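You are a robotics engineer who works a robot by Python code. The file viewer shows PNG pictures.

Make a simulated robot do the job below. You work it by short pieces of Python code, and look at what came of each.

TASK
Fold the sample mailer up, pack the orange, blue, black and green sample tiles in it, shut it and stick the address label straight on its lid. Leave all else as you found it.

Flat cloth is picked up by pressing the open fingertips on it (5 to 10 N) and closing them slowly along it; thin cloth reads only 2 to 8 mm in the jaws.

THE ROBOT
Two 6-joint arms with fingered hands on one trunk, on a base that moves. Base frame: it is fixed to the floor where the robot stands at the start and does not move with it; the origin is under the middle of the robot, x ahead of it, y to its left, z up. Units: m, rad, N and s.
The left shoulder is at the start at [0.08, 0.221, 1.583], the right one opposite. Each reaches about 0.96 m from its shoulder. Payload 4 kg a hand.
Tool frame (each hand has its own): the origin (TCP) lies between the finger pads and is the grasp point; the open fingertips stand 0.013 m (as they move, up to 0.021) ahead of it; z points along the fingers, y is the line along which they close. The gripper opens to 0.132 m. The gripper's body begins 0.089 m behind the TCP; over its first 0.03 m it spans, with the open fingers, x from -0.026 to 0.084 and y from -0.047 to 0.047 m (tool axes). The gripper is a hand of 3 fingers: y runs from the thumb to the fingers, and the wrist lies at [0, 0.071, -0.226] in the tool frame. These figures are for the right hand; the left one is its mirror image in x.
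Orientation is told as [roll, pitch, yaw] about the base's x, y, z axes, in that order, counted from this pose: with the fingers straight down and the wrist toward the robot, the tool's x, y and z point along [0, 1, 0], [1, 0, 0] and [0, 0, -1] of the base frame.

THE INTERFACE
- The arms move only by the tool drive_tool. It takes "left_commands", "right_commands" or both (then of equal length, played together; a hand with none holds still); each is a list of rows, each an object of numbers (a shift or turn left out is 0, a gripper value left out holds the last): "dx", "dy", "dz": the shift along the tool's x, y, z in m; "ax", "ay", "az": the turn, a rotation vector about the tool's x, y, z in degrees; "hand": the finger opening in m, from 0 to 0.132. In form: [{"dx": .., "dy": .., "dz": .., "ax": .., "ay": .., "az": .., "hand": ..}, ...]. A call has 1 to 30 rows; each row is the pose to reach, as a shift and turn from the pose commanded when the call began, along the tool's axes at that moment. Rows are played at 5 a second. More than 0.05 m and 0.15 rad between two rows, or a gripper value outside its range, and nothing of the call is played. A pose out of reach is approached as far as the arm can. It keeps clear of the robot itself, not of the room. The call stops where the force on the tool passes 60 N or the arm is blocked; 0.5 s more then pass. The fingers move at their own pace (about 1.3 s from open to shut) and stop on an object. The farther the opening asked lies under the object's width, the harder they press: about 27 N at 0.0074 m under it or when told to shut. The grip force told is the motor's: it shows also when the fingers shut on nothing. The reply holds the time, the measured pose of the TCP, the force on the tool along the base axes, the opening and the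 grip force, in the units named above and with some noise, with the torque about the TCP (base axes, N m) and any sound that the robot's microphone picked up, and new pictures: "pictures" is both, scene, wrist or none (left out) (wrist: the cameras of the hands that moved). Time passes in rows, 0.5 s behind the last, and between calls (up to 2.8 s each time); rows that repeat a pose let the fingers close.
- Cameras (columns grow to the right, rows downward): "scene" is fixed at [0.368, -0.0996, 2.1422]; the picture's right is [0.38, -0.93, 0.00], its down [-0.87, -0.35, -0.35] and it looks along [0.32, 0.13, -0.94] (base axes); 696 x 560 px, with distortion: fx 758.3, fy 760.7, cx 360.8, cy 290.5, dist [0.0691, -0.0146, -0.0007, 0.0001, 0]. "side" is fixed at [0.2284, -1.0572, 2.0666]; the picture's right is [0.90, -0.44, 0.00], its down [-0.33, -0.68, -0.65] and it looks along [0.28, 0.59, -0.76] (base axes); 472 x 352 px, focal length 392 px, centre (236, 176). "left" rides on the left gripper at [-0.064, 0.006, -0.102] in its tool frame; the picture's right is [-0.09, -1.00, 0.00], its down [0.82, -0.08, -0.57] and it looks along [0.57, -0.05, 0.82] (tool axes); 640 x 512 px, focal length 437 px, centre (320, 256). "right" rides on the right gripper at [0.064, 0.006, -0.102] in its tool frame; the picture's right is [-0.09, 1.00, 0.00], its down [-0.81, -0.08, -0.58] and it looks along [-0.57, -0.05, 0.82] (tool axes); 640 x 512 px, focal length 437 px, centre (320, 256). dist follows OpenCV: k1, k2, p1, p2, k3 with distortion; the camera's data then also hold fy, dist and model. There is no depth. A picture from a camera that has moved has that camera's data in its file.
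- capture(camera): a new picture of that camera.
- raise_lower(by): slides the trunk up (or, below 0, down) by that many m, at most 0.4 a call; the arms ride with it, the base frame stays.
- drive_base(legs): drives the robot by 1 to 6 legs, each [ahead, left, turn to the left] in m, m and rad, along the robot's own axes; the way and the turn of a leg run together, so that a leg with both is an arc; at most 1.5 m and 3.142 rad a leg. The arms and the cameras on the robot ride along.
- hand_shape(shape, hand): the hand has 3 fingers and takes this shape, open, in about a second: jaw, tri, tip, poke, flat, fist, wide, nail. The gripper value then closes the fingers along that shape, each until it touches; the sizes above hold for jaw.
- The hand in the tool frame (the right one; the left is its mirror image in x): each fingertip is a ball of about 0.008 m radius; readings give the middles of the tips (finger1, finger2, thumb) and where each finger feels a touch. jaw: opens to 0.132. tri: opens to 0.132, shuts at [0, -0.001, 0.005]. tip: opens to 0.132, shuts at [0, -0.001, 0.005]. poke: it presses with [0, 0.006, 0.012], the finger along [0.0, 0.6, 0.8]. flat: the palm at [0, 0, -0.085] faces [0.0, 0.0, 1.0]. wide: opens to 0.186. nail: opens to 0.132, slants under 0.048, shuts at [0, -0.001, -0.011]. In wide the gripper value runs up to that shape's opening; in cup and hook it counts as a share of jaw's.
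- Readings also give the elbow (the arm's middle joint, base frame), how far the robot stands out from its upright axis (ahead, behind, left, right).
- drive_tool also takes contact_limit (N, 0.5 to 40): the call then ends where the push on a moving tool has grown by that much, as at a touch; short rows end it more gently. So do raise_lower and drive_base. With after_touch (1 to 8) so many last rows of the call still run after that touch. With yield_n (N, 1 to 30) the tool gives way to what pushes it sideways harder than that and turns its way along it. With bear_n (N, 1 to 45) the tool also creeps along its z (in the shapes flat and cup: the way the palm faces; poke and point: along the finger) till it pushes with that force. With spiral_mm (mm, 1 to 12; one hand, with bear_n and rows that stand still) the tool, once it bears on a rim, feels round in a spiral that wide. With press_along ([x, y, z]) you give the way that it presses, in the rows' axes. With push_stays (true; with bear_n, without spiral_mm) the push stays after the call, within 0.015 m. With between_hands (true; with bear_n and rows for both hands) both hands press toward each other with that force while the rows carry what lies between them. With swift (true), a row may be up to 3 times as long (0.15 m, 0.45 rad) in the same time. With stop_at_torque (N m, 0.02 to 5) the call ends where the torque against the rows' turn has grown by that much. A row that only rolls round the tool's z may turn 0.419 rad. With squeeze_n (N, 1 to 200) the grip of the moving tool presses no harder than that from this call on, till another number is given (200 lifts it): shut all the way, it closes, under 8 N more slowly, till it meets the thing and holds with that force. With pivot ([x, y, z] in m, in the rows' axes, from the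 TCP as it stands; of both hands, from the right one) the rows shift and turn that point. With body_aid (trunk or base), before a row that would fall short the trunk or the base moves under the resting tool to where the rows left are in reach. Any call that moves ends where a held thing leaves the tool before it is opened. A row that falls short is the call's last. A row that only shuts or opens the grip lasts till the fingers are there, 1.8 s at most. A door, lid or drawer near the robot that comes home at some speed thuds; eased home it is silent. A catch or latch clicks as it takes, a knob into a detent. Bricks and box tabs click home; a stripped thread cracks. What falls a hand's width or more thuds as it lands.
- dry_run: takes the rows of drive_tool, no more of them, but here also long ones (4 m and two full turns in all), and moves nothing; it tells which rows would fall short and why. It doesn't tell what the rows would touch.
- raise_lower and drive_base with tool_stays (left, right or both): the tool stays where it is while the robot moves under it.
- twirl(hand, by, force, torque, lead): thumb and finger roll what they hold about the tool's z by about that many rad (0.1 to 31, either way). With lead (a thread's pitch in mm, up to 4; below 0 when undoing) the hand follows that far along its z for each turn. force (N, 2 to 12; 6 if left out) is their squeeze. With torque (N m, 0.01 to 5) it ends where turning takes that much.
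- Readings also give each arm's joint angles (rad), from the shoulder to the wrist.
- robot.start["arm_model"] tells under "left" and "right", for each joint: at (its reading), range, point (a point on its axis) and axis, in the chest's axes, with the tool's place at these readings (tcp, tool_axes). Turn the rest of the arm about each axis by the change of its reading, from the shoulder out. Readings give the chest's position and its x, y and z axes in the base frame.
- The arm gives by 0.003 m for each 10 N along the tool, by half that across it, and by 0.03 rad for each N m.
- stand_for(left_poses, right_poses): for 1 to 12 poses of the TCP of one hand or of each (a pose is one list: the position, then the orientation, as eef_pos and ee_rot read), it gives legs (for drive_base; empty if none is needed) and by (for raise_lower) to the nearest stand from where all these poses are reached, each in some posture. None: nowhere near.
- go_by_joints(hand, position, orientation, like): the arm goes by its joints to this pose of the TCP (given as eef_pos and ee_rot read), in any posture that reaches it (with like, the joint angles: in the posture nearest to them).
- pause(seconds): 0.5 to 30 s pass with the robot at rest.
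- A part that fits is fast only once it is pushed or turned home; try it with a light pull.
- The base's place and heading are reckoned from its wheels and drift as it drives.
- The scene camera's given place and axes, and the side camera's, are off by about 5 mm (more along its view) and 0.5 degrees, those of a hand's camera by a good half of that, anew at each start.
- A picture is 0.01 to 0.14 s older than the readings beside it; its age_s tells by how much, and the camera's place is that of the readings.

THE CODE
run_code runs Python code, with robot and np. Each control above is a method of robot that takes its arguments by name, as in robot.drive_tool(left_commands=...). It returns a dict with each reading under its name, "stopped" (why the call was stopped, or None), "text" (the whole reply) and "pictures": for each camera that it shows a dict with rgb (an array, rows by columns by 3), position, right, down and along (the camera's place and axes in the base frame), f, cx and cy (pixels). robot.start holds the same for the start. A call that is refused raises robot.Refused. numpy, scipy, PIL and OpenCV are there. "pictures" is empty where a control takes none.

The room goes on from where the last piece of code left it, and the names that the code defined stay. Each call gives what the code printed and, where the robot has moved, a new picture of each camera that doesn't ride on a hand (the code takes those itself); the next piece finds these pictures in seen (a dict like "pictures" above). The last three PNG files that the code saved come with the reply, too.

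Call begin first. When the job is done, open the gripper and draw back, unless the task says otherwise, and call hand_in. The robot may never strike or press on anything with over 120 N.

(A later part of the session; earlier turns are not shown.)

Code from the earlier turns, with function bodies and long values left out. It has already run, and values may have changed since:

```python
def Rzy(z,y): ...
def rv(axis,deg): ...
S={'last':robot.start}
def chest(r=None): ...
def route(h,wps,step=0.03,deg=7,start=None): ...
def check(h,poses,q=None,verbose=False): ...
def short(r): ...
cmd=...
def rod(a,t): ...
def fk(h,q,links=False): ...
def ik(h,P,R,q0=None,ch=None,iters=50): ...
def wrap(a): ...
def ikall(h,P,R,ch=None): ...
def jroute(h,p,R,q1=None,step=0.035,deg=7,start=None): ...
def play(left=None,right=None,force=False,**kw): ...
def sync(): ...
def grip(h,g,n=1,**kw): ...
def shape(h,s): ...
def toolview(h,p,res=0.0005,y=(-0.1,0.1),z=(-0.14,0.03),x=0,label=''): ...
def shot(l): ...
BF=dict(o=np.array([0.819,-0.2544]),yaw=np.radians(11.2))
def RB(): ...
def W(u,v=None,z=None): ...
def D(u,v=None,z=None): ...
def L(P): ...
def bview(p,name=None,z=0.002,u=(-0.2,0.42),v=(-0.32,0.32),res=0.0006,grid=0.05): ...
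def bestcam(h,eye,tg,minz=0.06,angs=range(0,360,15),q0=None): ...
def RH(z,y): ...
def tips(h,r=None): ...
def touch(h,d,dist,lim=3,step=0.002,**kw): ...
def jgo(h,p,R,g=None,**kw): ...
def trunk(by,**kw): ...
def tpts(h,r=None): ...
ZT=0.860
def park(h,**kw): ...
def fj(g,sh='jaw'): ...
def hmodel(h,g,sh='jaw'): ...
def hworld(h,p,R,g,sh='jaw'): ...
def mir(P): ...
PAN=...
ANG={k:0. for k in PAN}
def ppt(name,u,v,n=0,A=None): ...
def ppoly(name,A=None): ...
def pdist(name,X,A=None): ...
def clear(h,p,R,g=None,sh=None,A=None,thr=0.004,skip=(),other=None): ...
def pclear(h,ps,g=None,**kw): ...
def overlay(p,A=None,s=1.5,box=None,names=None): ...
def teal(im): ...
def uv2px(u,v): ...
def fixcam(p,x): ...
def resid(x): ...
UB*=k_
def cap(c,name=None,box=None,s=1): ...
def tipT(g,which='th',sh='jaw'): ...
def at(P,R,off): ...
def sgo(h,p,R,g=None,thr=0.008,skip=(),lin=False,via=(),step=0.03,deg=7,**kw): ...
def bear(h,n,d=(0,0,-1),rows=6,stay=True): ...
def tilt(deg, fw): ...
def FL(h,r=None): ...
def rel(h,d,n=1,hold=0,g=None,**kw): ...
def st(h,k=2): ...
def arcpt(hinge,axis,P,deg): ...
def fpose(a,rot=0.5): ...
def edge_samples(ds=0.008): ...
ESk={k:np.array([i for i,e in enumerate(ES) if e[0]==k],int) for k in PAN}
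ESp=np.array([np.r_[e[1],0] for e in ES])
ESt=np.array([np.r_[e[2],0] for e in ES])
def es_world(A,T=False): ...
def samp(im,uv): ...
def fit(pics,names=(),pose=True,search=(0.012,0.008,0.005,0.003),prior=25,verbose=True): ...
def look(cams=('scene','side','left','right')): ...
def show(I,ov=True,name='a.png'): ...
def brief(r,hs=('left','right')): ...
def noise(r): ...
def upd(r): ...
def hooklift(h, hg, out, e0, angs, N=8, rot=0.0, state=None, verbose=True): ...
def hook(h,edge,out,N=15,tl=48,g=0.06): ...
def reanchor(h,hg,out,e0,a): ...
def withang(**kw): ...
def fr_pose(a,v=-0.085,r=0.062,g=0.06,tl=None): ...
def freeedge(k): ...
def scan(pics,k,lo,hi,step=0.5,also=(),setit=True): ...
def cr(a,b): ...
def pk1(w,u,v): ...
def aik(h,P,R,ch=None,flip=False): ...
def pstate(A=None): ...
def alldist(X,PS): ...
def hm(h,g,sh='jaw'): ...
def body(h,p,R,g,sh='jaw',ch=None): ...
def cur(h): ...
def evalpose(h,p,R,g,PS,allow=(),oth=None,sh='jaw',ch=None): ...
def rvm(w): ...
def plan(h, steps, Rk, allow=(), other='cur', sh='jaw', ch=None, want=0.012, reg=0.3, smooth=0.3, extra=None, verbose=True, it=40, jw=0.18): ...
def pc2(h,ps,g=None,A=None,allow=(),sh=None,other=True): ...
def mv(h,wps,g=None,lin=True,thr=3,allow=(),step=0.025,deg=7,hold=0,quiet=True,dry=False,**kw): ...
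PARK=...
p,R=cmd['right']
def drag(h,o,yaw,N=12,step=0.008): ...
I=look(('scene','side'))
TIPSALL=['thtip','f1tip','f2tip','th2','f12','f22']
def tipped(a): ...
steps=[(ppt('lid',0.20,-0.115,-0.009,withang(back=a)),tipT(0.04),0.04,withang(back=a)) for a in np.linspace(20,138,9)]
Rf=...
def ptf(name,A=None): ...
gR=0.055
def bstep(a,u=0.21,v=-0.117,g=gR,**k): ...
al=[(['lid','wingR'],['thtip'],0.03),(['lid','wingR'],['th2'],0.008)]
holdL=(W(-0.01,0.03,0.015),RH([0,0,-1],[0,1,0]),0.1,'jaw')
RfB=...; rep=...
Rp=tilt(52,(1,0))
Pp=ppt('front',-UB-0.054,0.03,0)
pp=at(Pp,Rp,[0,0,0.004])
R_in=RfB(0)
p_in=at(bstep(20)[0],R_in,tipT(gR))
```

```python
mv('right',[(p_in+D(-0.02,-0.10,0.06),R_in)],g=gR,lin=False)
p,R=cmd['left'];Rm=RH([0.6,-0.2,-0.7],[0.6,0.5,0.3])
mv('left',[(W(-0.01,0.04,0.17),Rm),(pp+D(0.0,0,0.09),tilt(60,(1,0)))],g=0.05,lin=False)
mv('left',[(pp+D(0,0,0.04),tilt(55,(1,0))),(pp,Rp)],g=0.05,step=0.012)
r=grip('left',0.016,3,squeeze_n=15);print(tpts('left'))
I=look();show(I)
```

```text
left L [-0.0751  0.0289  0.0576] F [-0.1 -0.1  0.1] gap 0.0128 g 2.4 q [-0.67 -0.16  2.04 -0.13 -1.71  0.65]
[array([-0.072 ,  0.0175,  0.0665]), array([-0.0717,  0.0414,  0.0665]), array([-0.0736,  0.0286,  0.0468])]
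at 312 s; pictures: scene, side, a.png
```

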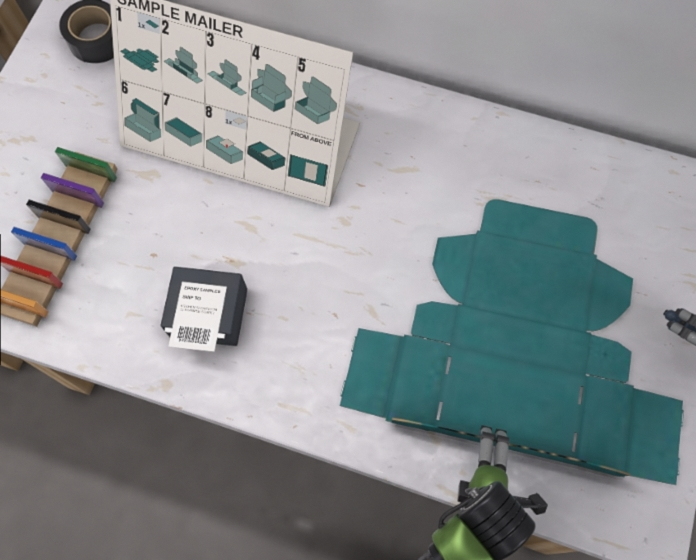

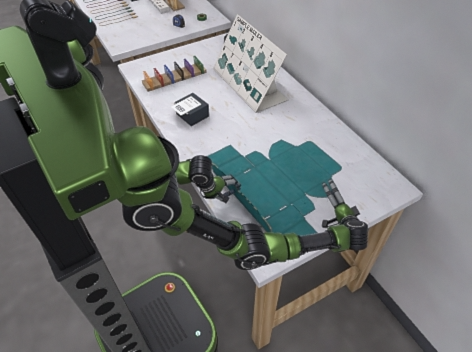

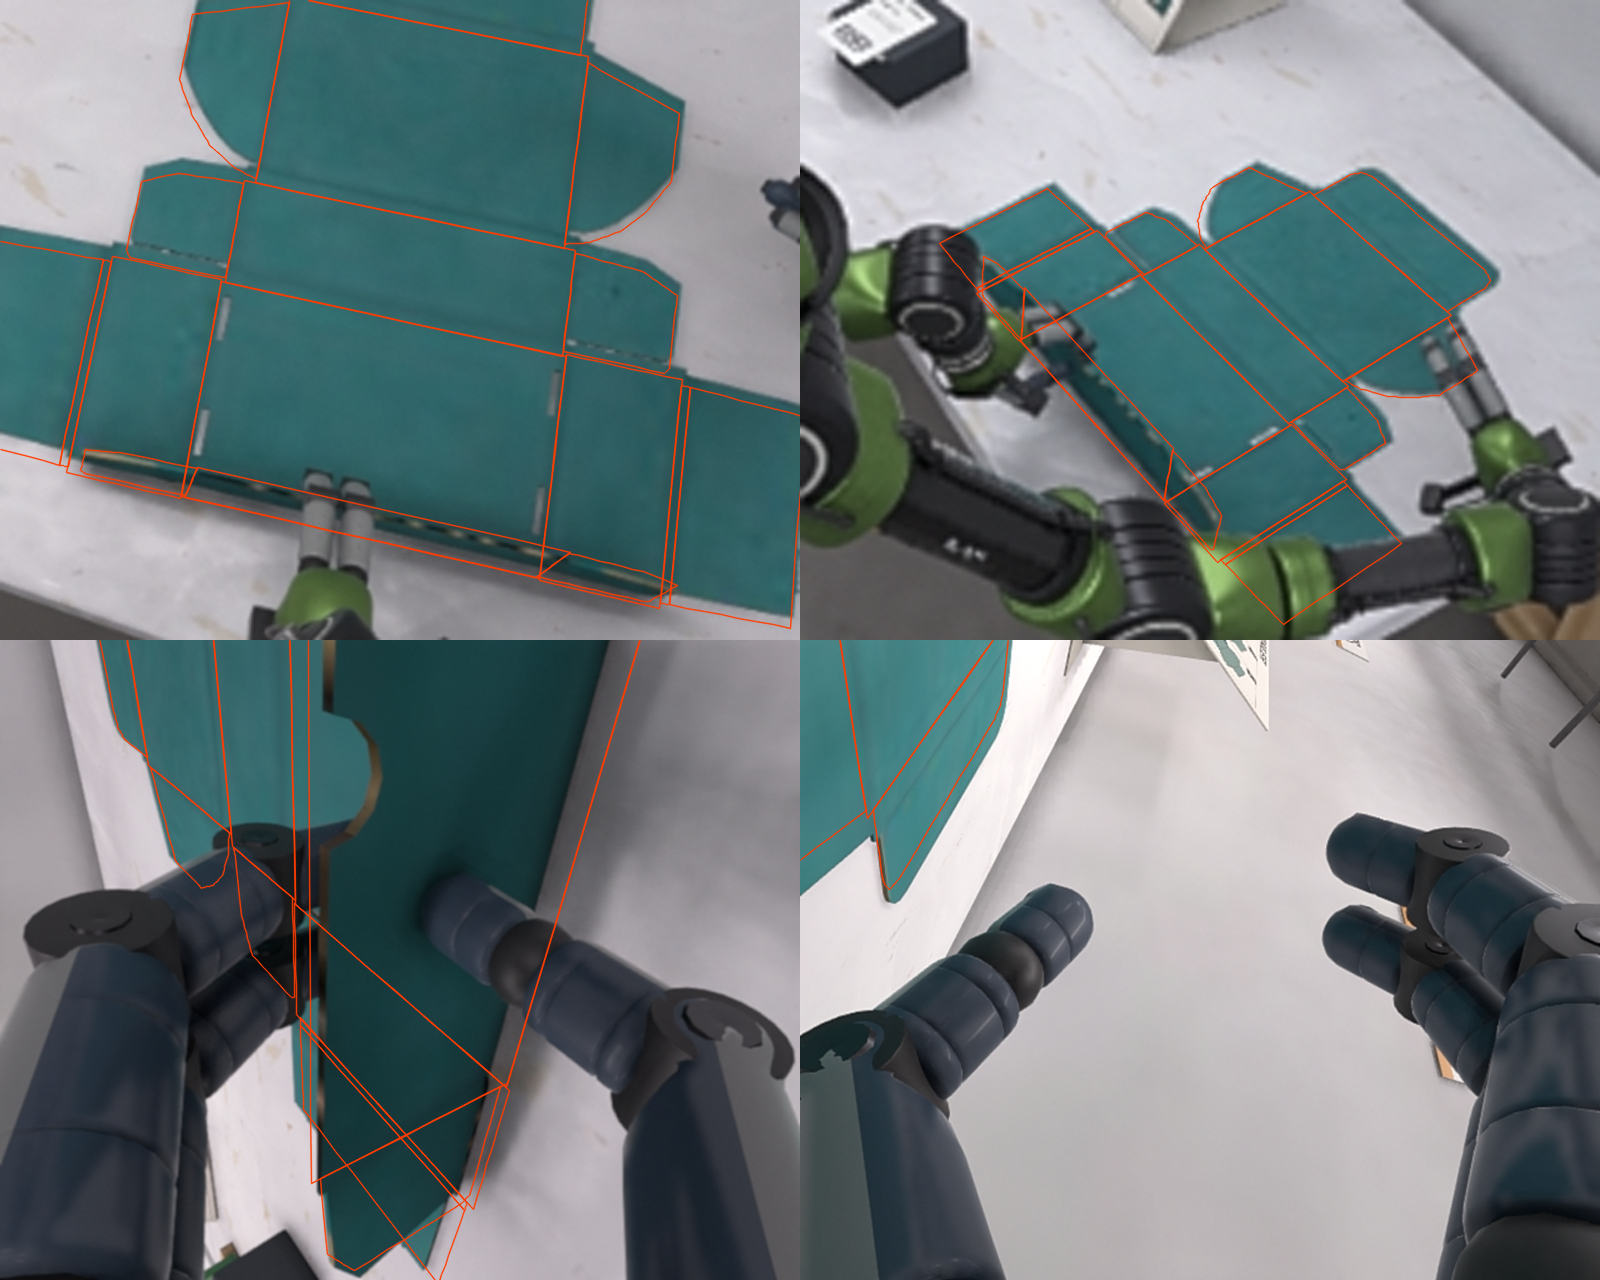

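```python
ANG['base']=2;ANG['front']=86
I=look(('scene','side'));fit(list(I.values()),['base'])
pp0,Rp0=cmd['left'];piv=W(-UB,0,0)
def rock(a,g=None):
    Q=rv(D(0,-1,0),a);return (piv+Q@(pp0-piv),Q@Rp0,g)
print(evalpose('left',*rock(18)[:2],0.006,pstate(withang(base=12,front=62)),[(['front'],TIPSALL,0.03)])[1:])
r=play(left=[rock(a,0.007) for a in np.linspace(0,16,11)]+[rock(16,0.007)]*3);print(tpts('left'))
I=look();ANG['base']=10;ANG['front']=72;fit([I['scene'],I['side'],I['right']],['base','back','lid'],search=(0.03,0.02,0.012,0.006,0.003));show(I)
```

```text
fit n [189, 164] med 0.49 o [ 0.7158 -0.2382] yaw 9.73 {'base': (0.8, np.int64(16))}
((np.float64(10.3), 'front', 'th1'), array([-0.8286, -0.3034,  0.    ,  1.9897, -0.3921, -1.3377,  0.8676]), array([1.0389, 0.8485, 9.    , 0.5759, 2.4702, 0.6694, 2.1343]))
  left L [-0.0994  0.0297  0.0515] F [ 0.7 -0.1  0.5] gap 0.0084 g 5.9 q [-0.81 -0.3   2.01 -0.35 -1.38  0.84]
[array([-0.0969,  0.0184,  0.0572]), array([-0.0974,  0.0419,  0.0566]), array([-0.0938,  0.0295,  0.0433])]
fit n [197, 284, 37] med 0.52 o [ 0.7189 -0.2363] yaw 9.57 {'base': (3.9, np.int64(23)), 'back': (-5.4, np.int64(0)), 'lid': (0.8, np.int64(5))}
at 315 s; pictures: scene, side, a.png
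```

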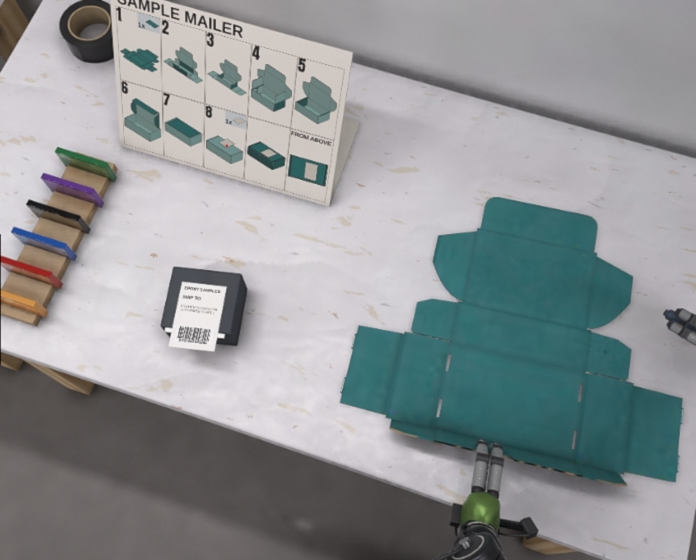

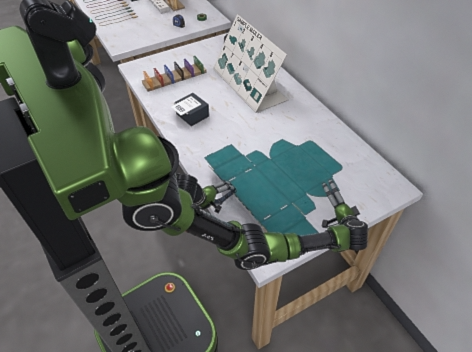

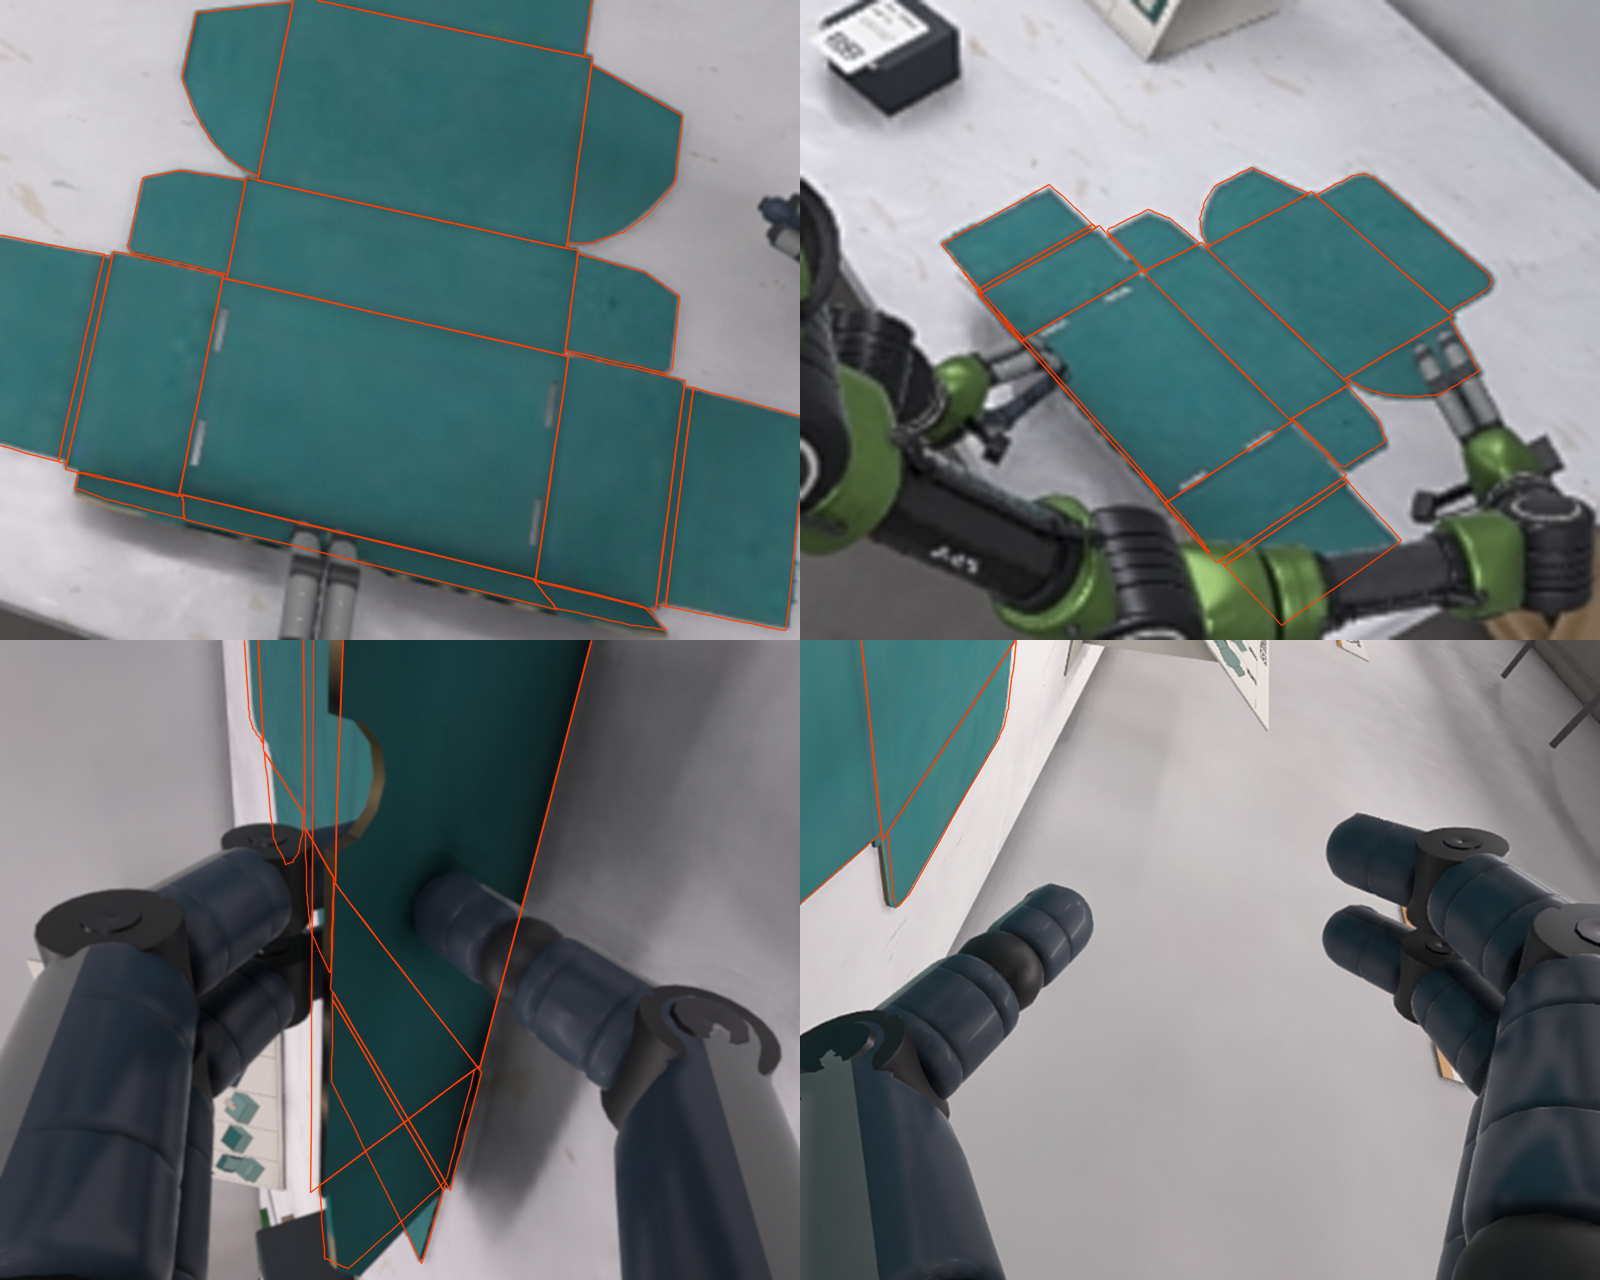

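```python
ANG['dz']=0.
def ptf(name,A=None):
    A=A or ANG;par,hp,od,poly=PAN[name]
    if par is None:
        Q=rod([0,-1,0],np.radians(A['base']));hp=np.array([-UB,0,0]);return Q,hp-Q@hp+[0,0,0.001+0.003*A['dz']]
    R,t=ptf(par,A);Q=rod((od[1],-od[0],0),np.radians(A[name]));hp=np.array([hp[0],hp[1],0])
    return R@Q,t+R@(hp-Q@hp)
p,R=cmd['left']
ps=[x+(0.009,) for x in route('left',[(p+D(0.012,0,0.05),tilt(62,(1,0))),(p+D(0.045,0,0.15),tilt(62,(1,0)))],0.01,3)];print(check('left',ps))
r=play(left=ps+[ps[-1]]*4);print(tpts('left'))
I=look();ANG.update(dz=48,base=-18,front=55,back=0,lid=0);fit([I['scene'],I['side'],I['right']],['dz','base','back','lid'],search=(0.04,0.03,0.02,0.012,0.006,0.003));show(I)
```

```text
(0, (0.08, 16, array([-0.67, -0.03,  0.  ,  2.28, -0.25, -1.93,  0.55])), array([-0.67, -0.03,  0.  ,  2.28, -0.25, -1.93,  0.55]))
  left L [-0.0577  0.0282  0.2011] F [ 0.2  0.2 -0.9] gap 0.0097 g 0.0 q [-0.67 -0.04  2.29 -0.25 -1.94  0.55]
[array([-0.0547,  0.0174,  0.2096]), array([-0.0554,  0.0402,  0.2127]), array([-0.0525,  0.0273,  0.1899])]
Traceback (most recent call last):
  File "code46", line 12, in <module>
    I=look();ANG.update(dz=48,base=-18,front=55,back=0,lid=0);fit([I['scene'],I['side'],I['right']],['dz','base','back','lid'],search=(0.04,0.03,0.02,0.012,0.006,0.003));show(I)
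                                                              ~~~^^^^^^^^^^^^^^^^^^^^^^^^^^^^^^^^^^^^^^^^^^^^^^^^^^^^^^^^^^^^^^^^^^^^^^^^^^^^^^^^^^^^^^^^^^^^^^^^^^^^^^^^
  File "code29", line 51, in fit
    if verbose: print('fit n',[len(g[1]) for g in G],'med',np.median(np.abs(s_.fun)).round(2),'o',BF['o'],'yaw',np.degrees(BF['yaw']).round(2),{k:(round(ANG[k],1),sum(np.isin(g[1],ESk[k]).sum() for g in G)) for k in names})
                                                                                                                                                                   ~~~^^^^^^^^^^^^^^^^^^^^^^^^^^^^^^^^^^^^^^^
  File "code29", line 51, in <genexpr>
    if verbose: print('fit n',[len(g[1]) for g in G],'med',np.median(np.abs(s_.fun)).round(2),'o',BF['o'],'yaw',np.degrees(BF['yaw']).round(2),{k:(round(ANG[k],1),sum(np.isin(g[1],ESk[k]).sum() for g in G)) for k in names})
                                                                                                                                                                                    ~~~^^^
KeyError: 'dz'
at 320 s; pictures: scene, side
```

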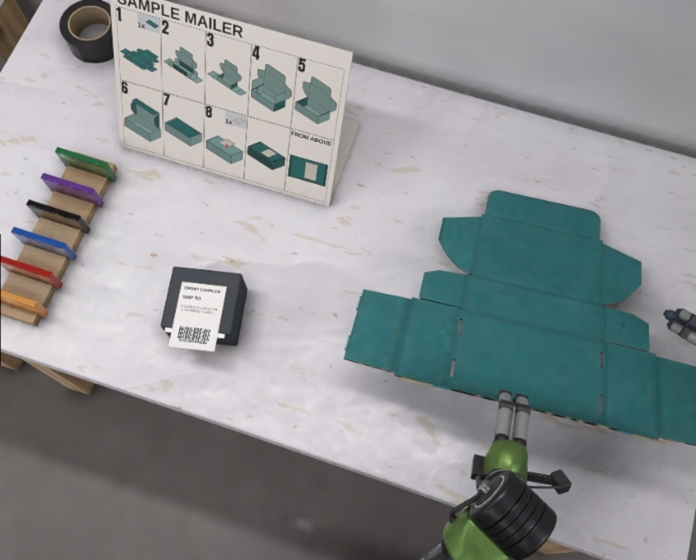

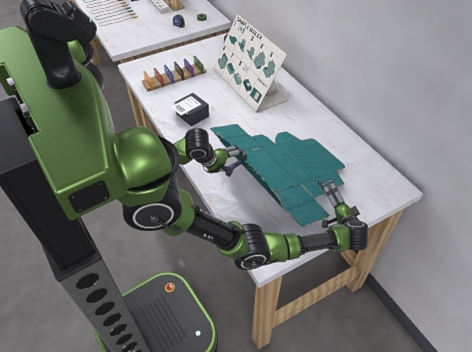

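```python
ESk['dz']=np.array([],int)
def es_world(A,T=False):
    X=np.zeros_like(ESp);Tn=X.copy()
    for k in PAN:
        ix=ESk[k];R,t=ptf(k,A);X[ix]=ESp[ix]@R.T+t;Tn[ix]=ESt[ix]@R.T
    return (W(X),Tn@RB().T) if T else W(X)
ESk.pop('dz');ESk['dz']=np.array([],int)
fit([I['scene'],I['side'],I['right']],['dz','base','back','lid','sideL','sideR'],search=(0.02,0.012,0.006,0.003));show(I)
print(ppt('lid',0.2,-0.11),ppt('lid',0.25,-0.17),ppt('tuck',0.372,0))
```

```text
fit n [217, 258, 38] med 0.49 o [ 0.7556 -0.2296] yaw 9.06 {'dz': (47.6, np.int64(0)), 'base': (-18.5, np.int64(24)), 'back': (2.4, np.int64(1)), 'lid': (-2.4, np.int64(17)), 'sideL': (1.8, np.int64(18)), 'sideR': (-0.8, np.int64(20))}
[ 0.1867 -0.11    0.0595] [ 0.2341 -0.17    0.0436] [0.3498 0.     0.0049]
at 320 s; pictures: a.png
```

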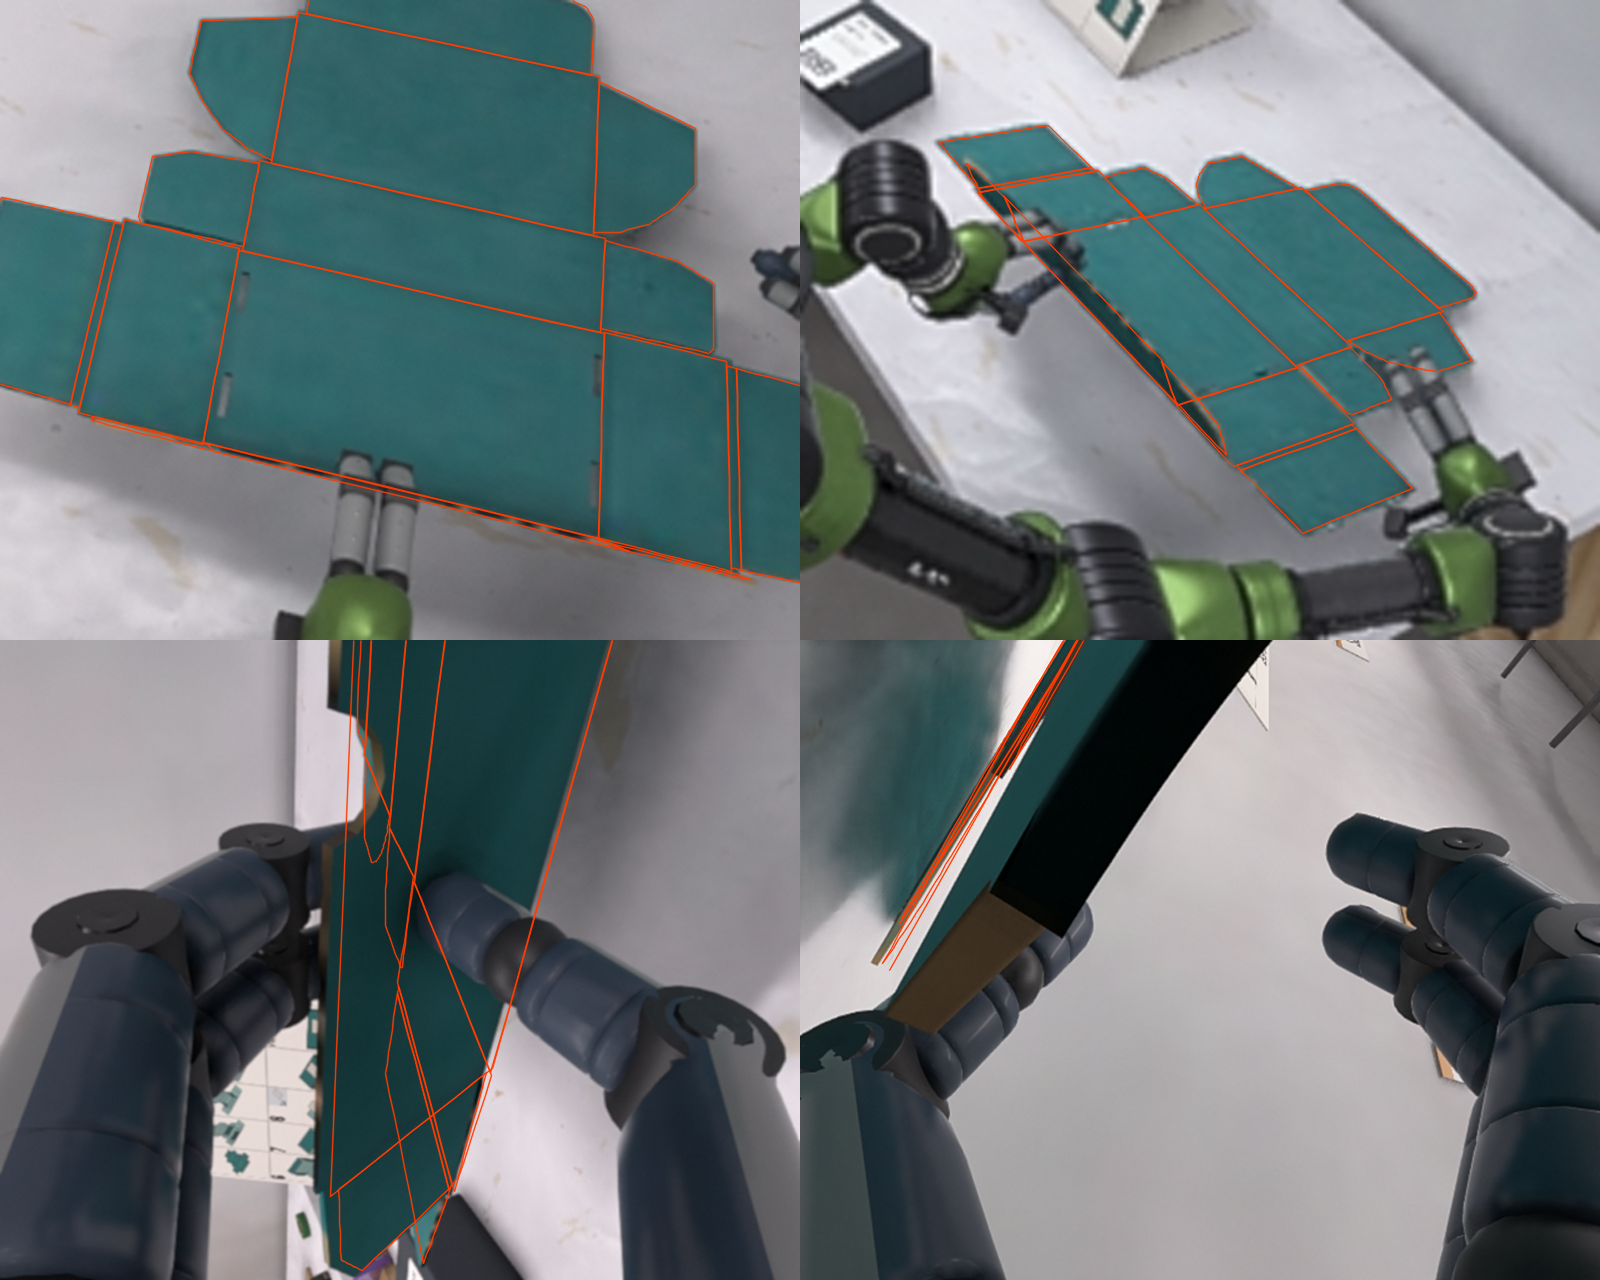

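```python
for k in('sideL','sideR','back','lid'): ANG[k]=0
print(evalpose('right',*cur('right')[:3],pstate())[1:])
rel('right',[0.02,-0.03,0],3)
A_up=dict(ANG)
def Aflat(**k):
    A=dict(ANG);A.update(dz=0,base=0,front=60);A.update(k);return A
# the blank will be lowered with its front moving 0.06 toward the robot: plan in the present frame with the thumb at flat u=0.17
for uu in(0.16,0.175,0.19):
    P=np.array([uu,-0.112,0.032])
    steps=[(P+[0,-0.07,0],tipT(gR),gR,A_up),(P+[0,-0.035,0],tipT(gR),gR,A_up),(P,tipT(gR),gR,A_up)]
    Rf,c,rep=plan('right',steps,[R_in],[],other='cur');print([(float(x[0][0]),)+x[0][1:]+(float(x[1]),x[2]) for x in rep])
```

```text
((np.float64(-0.3), 'inR', 'cam'), array([ 0.3638,  0.5475,  0.    ,  0.9137,  0.9916, -1.2329, -2.0699]), array([1.5037, 1.6167, 9.    , 0.5269, 1.8708, 0.7742, 0.9321]))
cost 3.28 worst ((np.float64(3.2), 'ebR', 'body'), 2) joint (np.float64(0.08), 3, 0)
   z [ 0.25  0.95 -0.19] y [-0.31  0.26  0.91]
[(7.3, 'ebR', 'f1tip', 0.08, 3), (7.3, 'ebR', 'f1tip', 0.16, 3), (3.2, 'ebR', 'body', 0.22, 3)]
cost 2.17 worst ((np.float64(2.5), 'ebR', 'body'), 2) joint (np.float64(0.11), 3, 0)
   z [ 0.29  0.93 -0.21] y [-0.35  0.31  0.89]
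[(8.9, 'ebR', 'f1tip', 0.11, 3), (8.9, 'ebR', 'f1tip', 0.18, 3), (2.5, 'ebR', 'body', 0.23, 3)]
cost 1.80 worst ((np.float64(4.7), 'ebR', 'body'), 2) joint (np.float64(0.11), 3, 0)
   z [ 0.31  0.92 -0.25] y [-0.4   0.37  0.84]
[(11.0, 'ebR', 'f1tip', 0.11, 3), (8.5, 'wingR', 'f1tip', 0.18, 3), (4.7, 'ebR', 'body', 0.23, 3)]
at 321 s; pictures: scene, side
```

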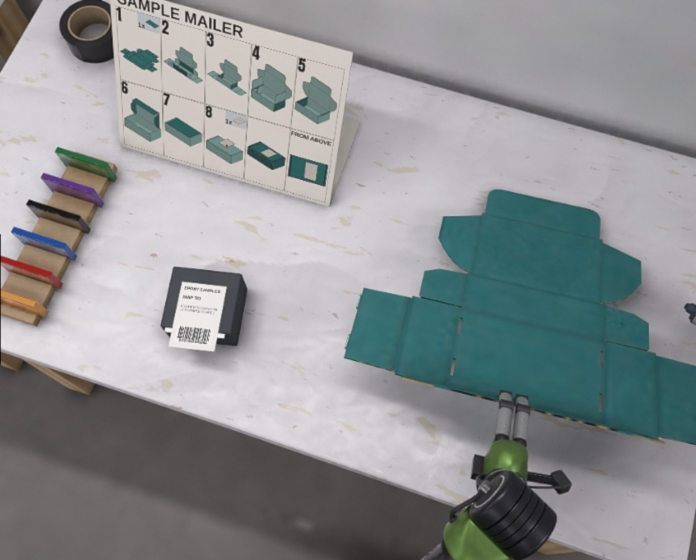

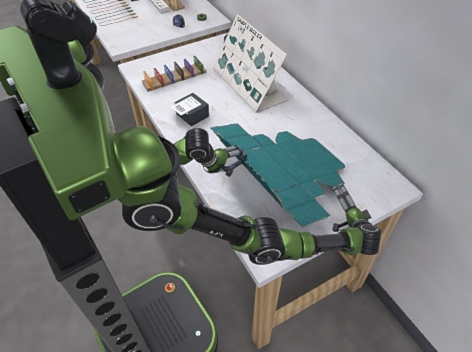

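```python
p,R=cmd['left']
ps=route('left',[(p+D(-0.062,0,-0.022),tilt(68,(1,0)))],0.008,2);print(check('left',ps))
r=play(left=ps+[ps[-1]]*4)
BF['o']=W(-0.055,0,0)[:2];ANG['dz']=42;ANG['base']=-16
I=look();fit([I['scene'],I['side']],['dz','base','back','lid'],search=(0.03,0.02,0.012,0.006,0.003));show(I)
A_up=dict(ANG)
for uu in(0.2,0.215):
    P=np.array([uu,-0.118,0.028])
    steps=[(P+[0,-0.07,0],tipT(gR),gR,A_up),(P+[0,-0.035,0],tipT(gR),gR,A_up),(P,tipT(gR),gR,A_up)]
    Rf,c,rep=plan('right',steps,[R_in],[],other='cur');print([(float(x[0][0]),)+x[0][1:]+(float(x[1]),x[2]) for x in rep])
print(ppt('lid',0.2,-0.11),ppt('lid',0.25,-0.17),ppt('tuck',0.372,0))
```

```text
(0, (0.1, 0, array([-0.68, -0.06,  0.  ,  2.29, -0.26, -1.91,  0.56])), array([-0.85, -0.25,  0.  ,  2.35, -0.37, -1.75,  0.72]))
  left L [-0.158   0.0279  0.1803] F [ 0.1 -0.1 -0.8] gap 0.0082 g 0.0 q [-0.85 -0.26  2.37 -0.36 -1.75  0.71]
fit n [192, 263] med 0.5 o [ 0.6997 -0.235 ] yaw 8.85 {'dz': (40.1, np.int64(0)), 'base': (-13.0, np.int64(22)), 'back': (-2.5, np.int64(1)), 'lid': (-0.3, np.int64(7))}
cost 0.02 worst ((np.float64(11.1), 'lid', 'f1tip'), 2) joint (np.float64(0.18), 3, 0)
   z [ 0.18  0.96 -0.21] y [-0.44  0.27  0.86]
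[(11.6, 'table', 'th1', 0.18, 3), (11.4, 'wingR', 'f1tip', 0.26, 3), (11.1, 'lid', 'f1tip', 0.32, 3)]
cost 0.39 worst ((np.float64(9.1), 'wingR', 'th2'), 1) joint (np.float64(0.31), 3, 0)
   z [ 0.31  0.93 -0.18] y [-0.47  0.31  0.82]
[(10.5, 'table', 'th1', 0.31, 3), (9.1, 'wingR', 'th2', 0.38, 3), (9.1, 'wingR', 'th2', 0.44, 3)]
[ 0.1914 -0.11    0.0536] [ 0.2395 -0.17    0.0399] [0.3569 0.     0.0065]
at 324 s; pictures: scene, side, a.png
```

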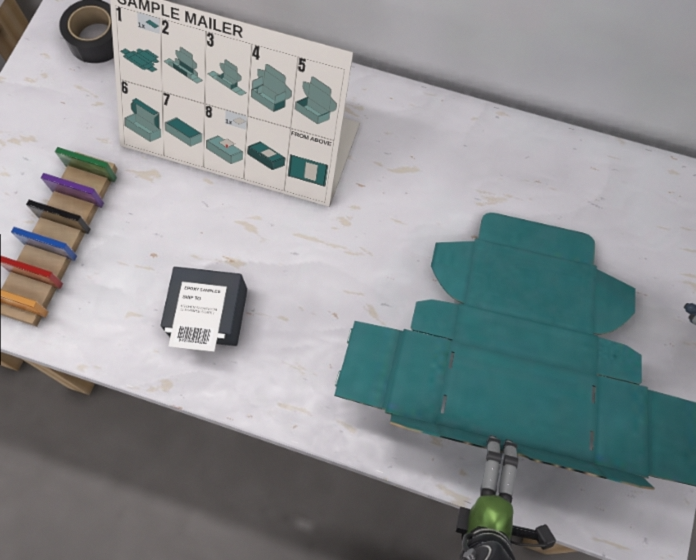

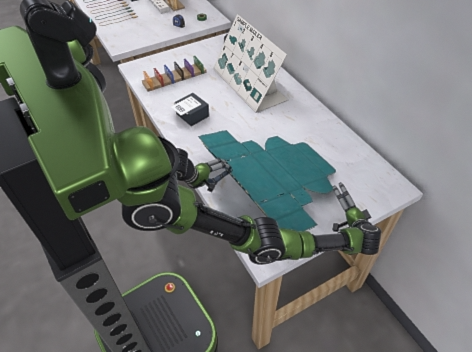

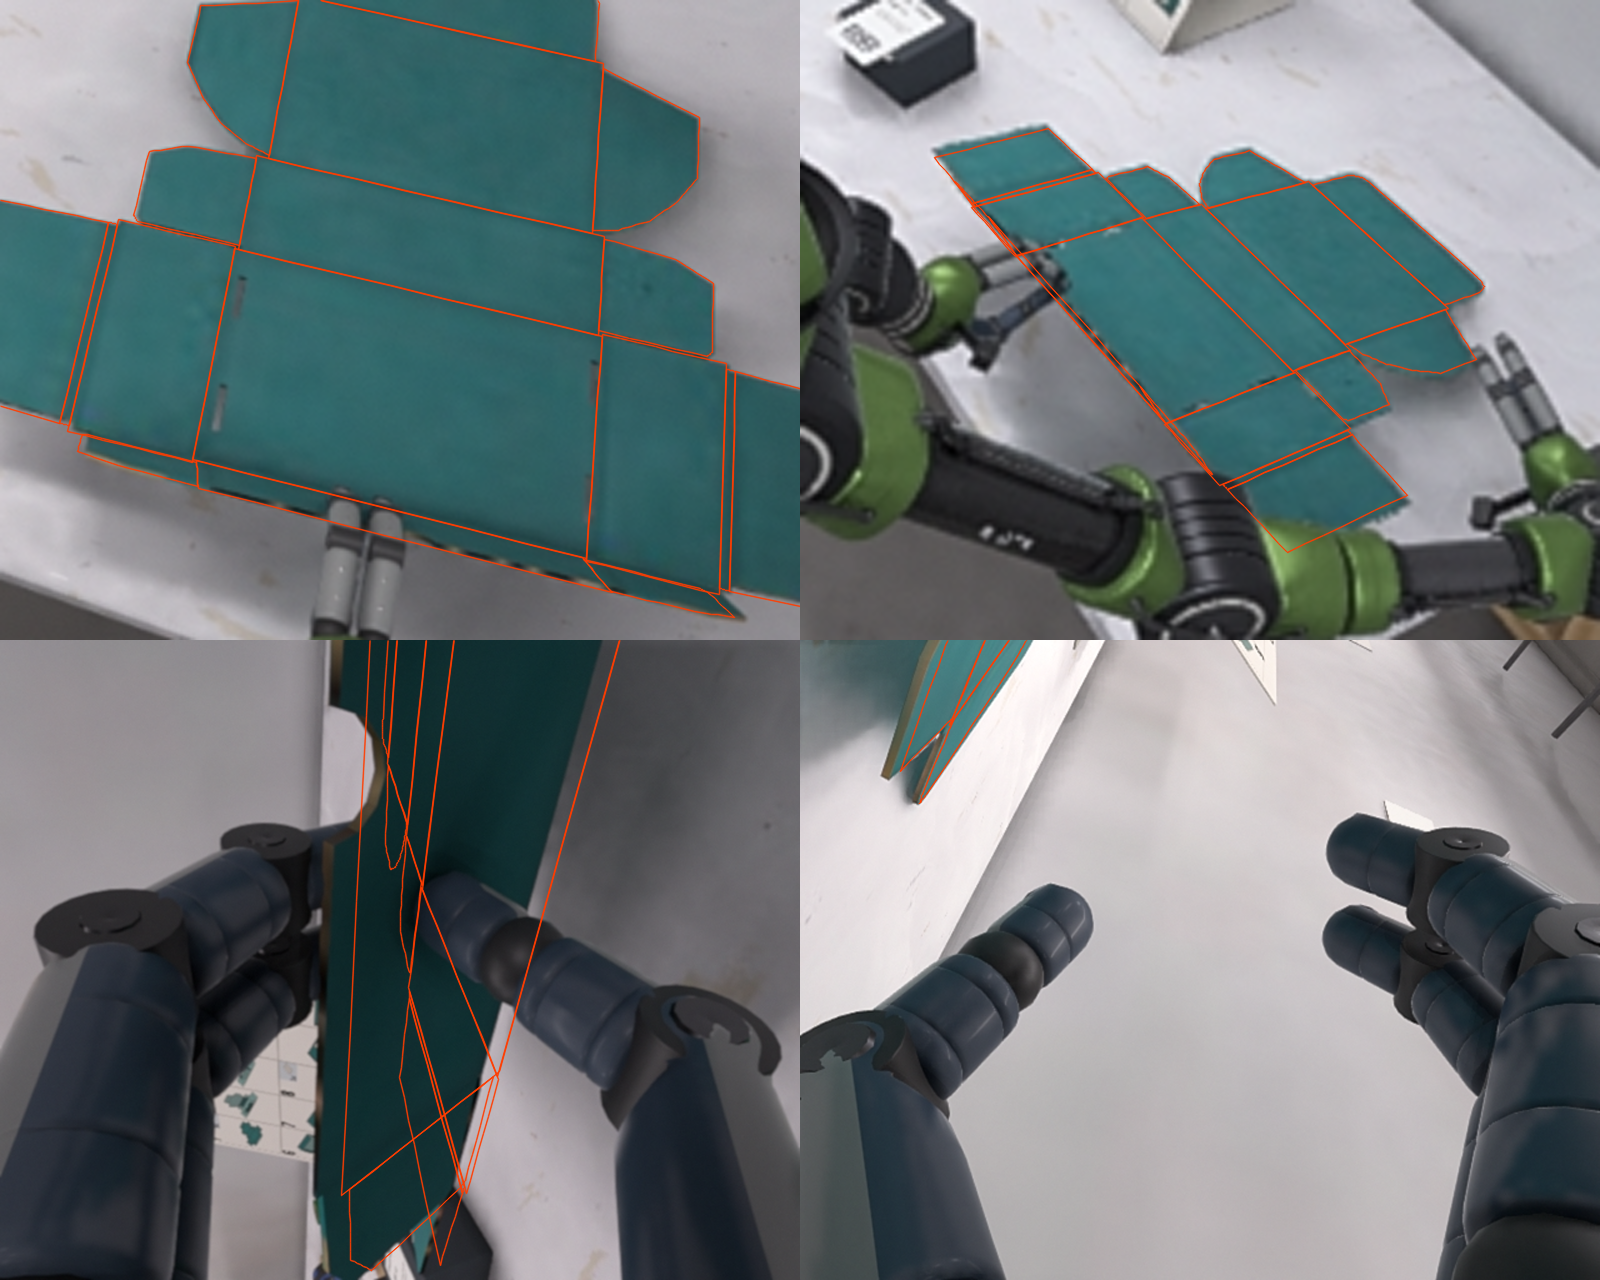

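```python
P=np.array([0.197,-0.112,0.028]);steps=[(P+[0,-0.07,0],tipT(gR),gR,A_up),(P+[0,-0.035,0],tipT(gR),gR,A_up),(P,tipT(gR),gR,A_up)]
Rf,c,rep=plan('right',steps,[R_in],[],other='cur');R_in=Rf(0)
mv('right',[(at(P+[-0.01,-0.11,0.004],R_in,tipT(gR)),R_in),(at(P+[0,-0.07,0],R_in,tipT(gR)),R_in),(at(P,R_in,tipT(gR)),R_in)],step=0.012,hold=2);st('right')
p,R=cmd['left'];print(L(p))
ps=route('left',[(W(-0.112,0.028,0.10),tilt(64,(1,0))),(W(-0.108,0.028,0.056),tilt(58,(1,0)))],0.008,2)
r=play(left=ps+[ps[-1]]*4);st('right')
ANG.update(dz=0,base=3,back=10,lid=0,front=65);BF['o']=W(-0.008,0,0)[:2]
I=look();fit([I['scene'],I['side']],['dz','base','back','lid'],search=(0.03,0.02,0.012,0.006,0.003));show(I)
```

```text
cost 0.11 worst ((np.float64(10.0), 'lid', 'f1tip'), 2) joint (np.float64(0.18), 3, 0)
   z [ 0.17  0.97 -0.2 ] y [-0.45  0.25  0.86]
  tip [ 0.1958 -0.1105  0.0282] F [ 0.2  0.1 -0.1] touch [None, None, None]  []
[-0.1008  0.0226  0.181 ]
  left L [-0.108   0.029   0.0558] F [-0.   0.1  0.1] gap 0.0068 g 0.1 q [-0.78 -0.31  2.11 -0.22 -1.57  0.75]
  tip [ 0.1957 -0.1105  0.0281] F [ 0.3  0.2 -0.5] touch [None, None, [0.1945, -0.1109, 0.0361]]  []
fit n [190, 180] med 0.49 o [ 0.6982 -0.2374] yaw 8.51 {'dz': (2.6, np.int64(0)), 'base': (5.5, np.int64(0)), 'back': (1.5, np.int64(0)), 'lid': (1.1, np.int64(6))}
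at 333 s; pictures: scene, side, a.png
```

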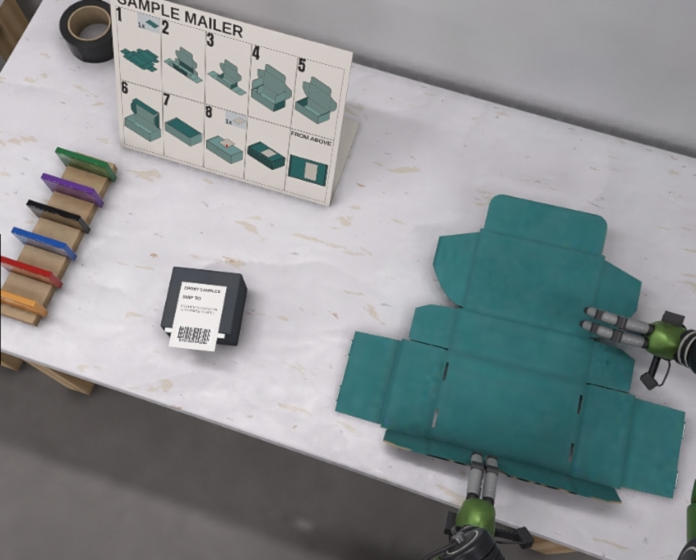

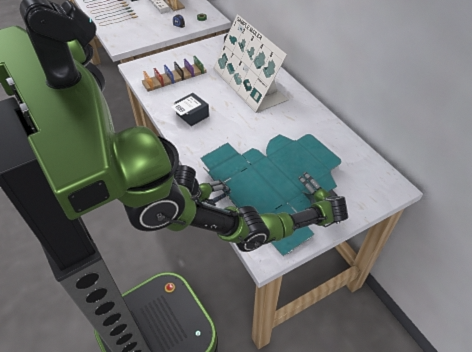

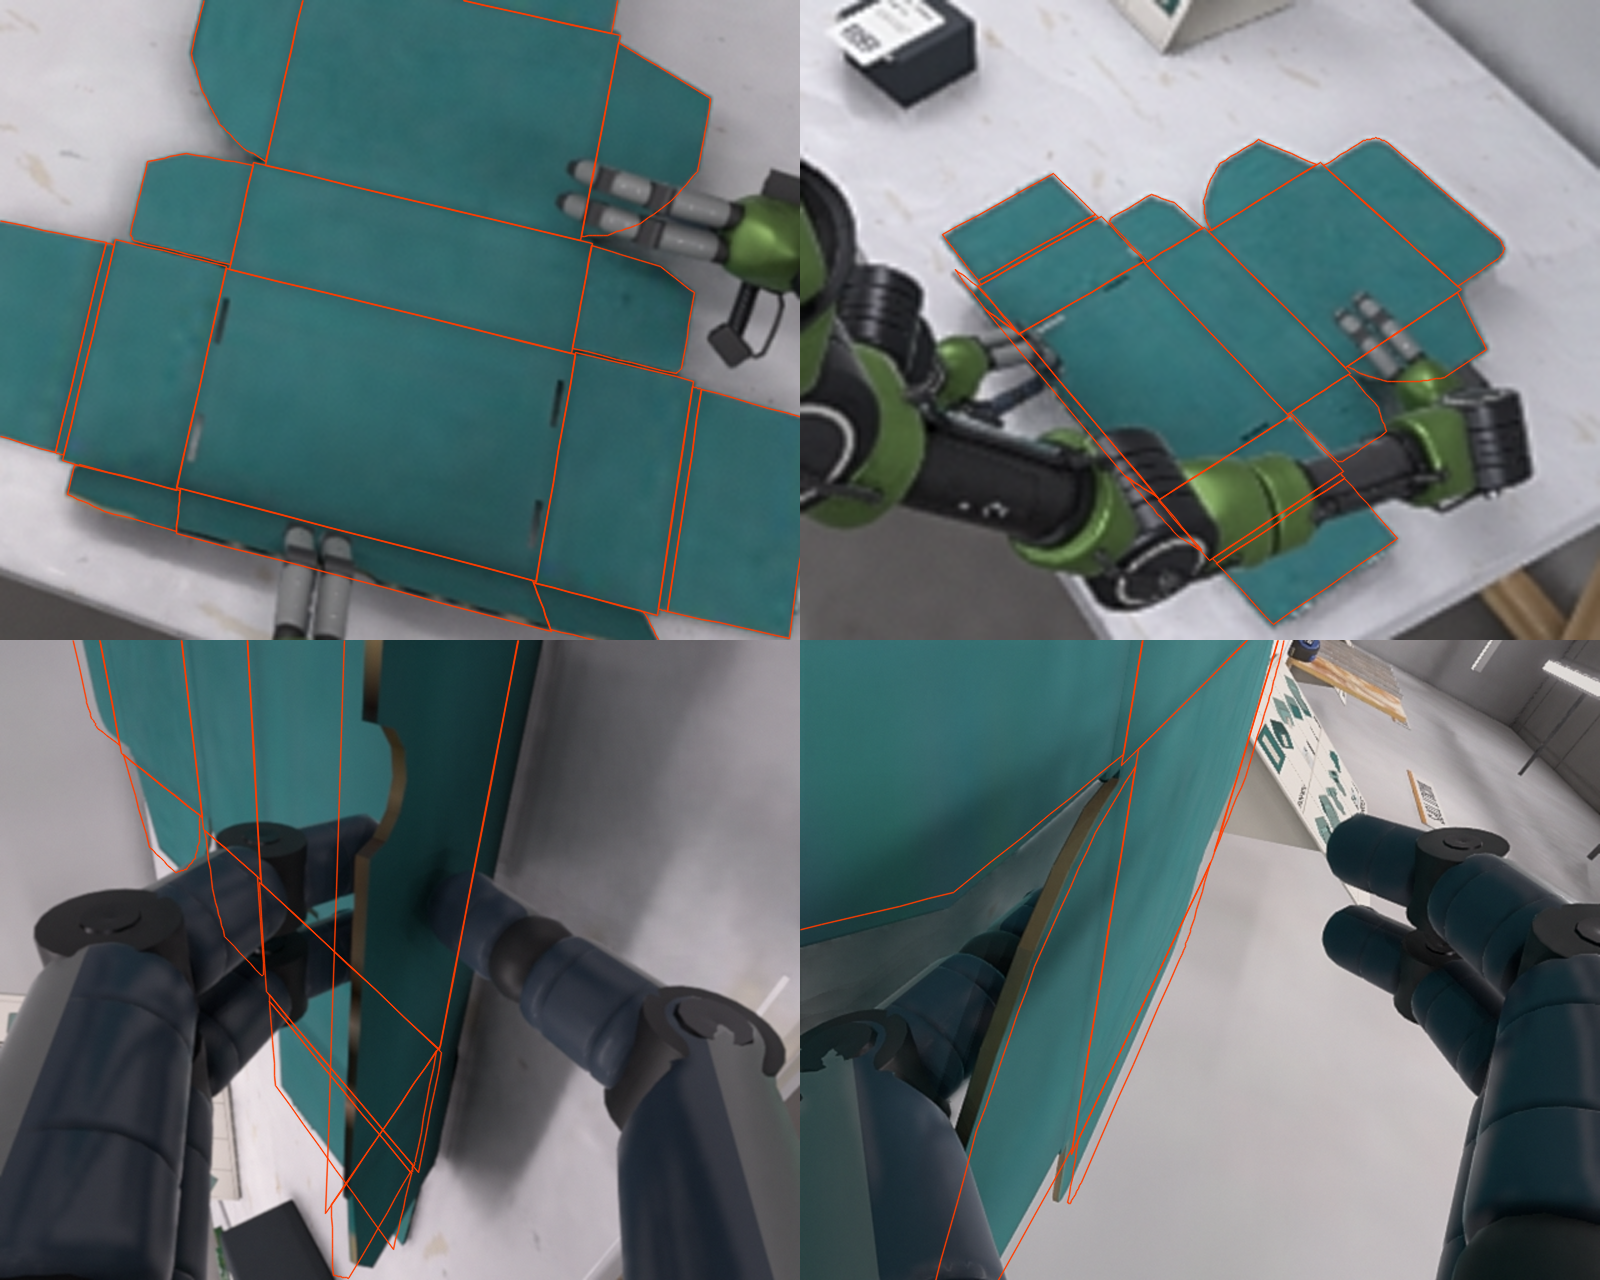

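```python
grip('left',0.02,2,quiet=True);grip('left',0.05,2,quiet=True)
I=look(('scene','side','left'));ANG['dz']=0;fit([I['scene'],I['side']],['base','back']);scan([I['left'],I['scene']],'front',50,100,also=('efR','efL'))
p,R=cmd['left']
mv('left',[(p+D(0.0,0,0.06),tilt(62,(1,0))),(p+D(0.02,0,0.1),tilt(64,(1,0)))],thr=-3)
Rl=RH([0,0,-1],[0,1,0])
mv('left',[(W(-0.02,0.04,0.16),RH([0.6,-0.2,-0.7],[0.6,0.5,0.3])),(W(-0.02,0.03,0.13),Rl)],lin=False,g=0.05)
mv('left',[(W(-0.02,0.03,0.04),Rl)],g=0.1)
r=touch('left',[0,0,-1],0.034,lim=5,quiet=True);r=bear('left',20);st('right')
ANG.update(base=0,back=16)
I=look();fit([I['scene'],I['side']],['back','lid']);show(I)
```

```text
fit n [191, 173] med 0.5 o [ 0.7    -0.2368] yaw 8.51 {'base': (6.6, np.int64(0)), 'back': (1.3, np.int64(0))}
scan front 66.5 [(51.0, 0.1), (67.0, 0.09)]
  left L [-0.021   0.0302  0.022 ] F [-0.   1.3  2.3] gap 0.0996 g 0.0 q [-0.27  0.19  1.63  0.67 -1.6   1.92]
   | stopped in row 13 (left hand): the force on the tool changed by as much as was asked; the 
  left L [-0.019   0.0287  0.0158] F [-0.3  0.5 12.9] gap 0.0982 g 0.9 q [-0.27  0.19  1.61  0.67 -1.58  1.91]
  tip [ 0.1948 -0.1092  0.0267] F [-0.2 -0.4 -2.4] touch [None, None, [0.1922, -0.1085, 0.0337]]  []
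fit n [194, 231] med 0.49 o [ 0.7053 -0.2335] yaw 7.91 {'back': (19.2, np.int64(0)), 'lid': (-0.1, np.int64(6))}
at 348 s; pictures: scene, side, a.png
```

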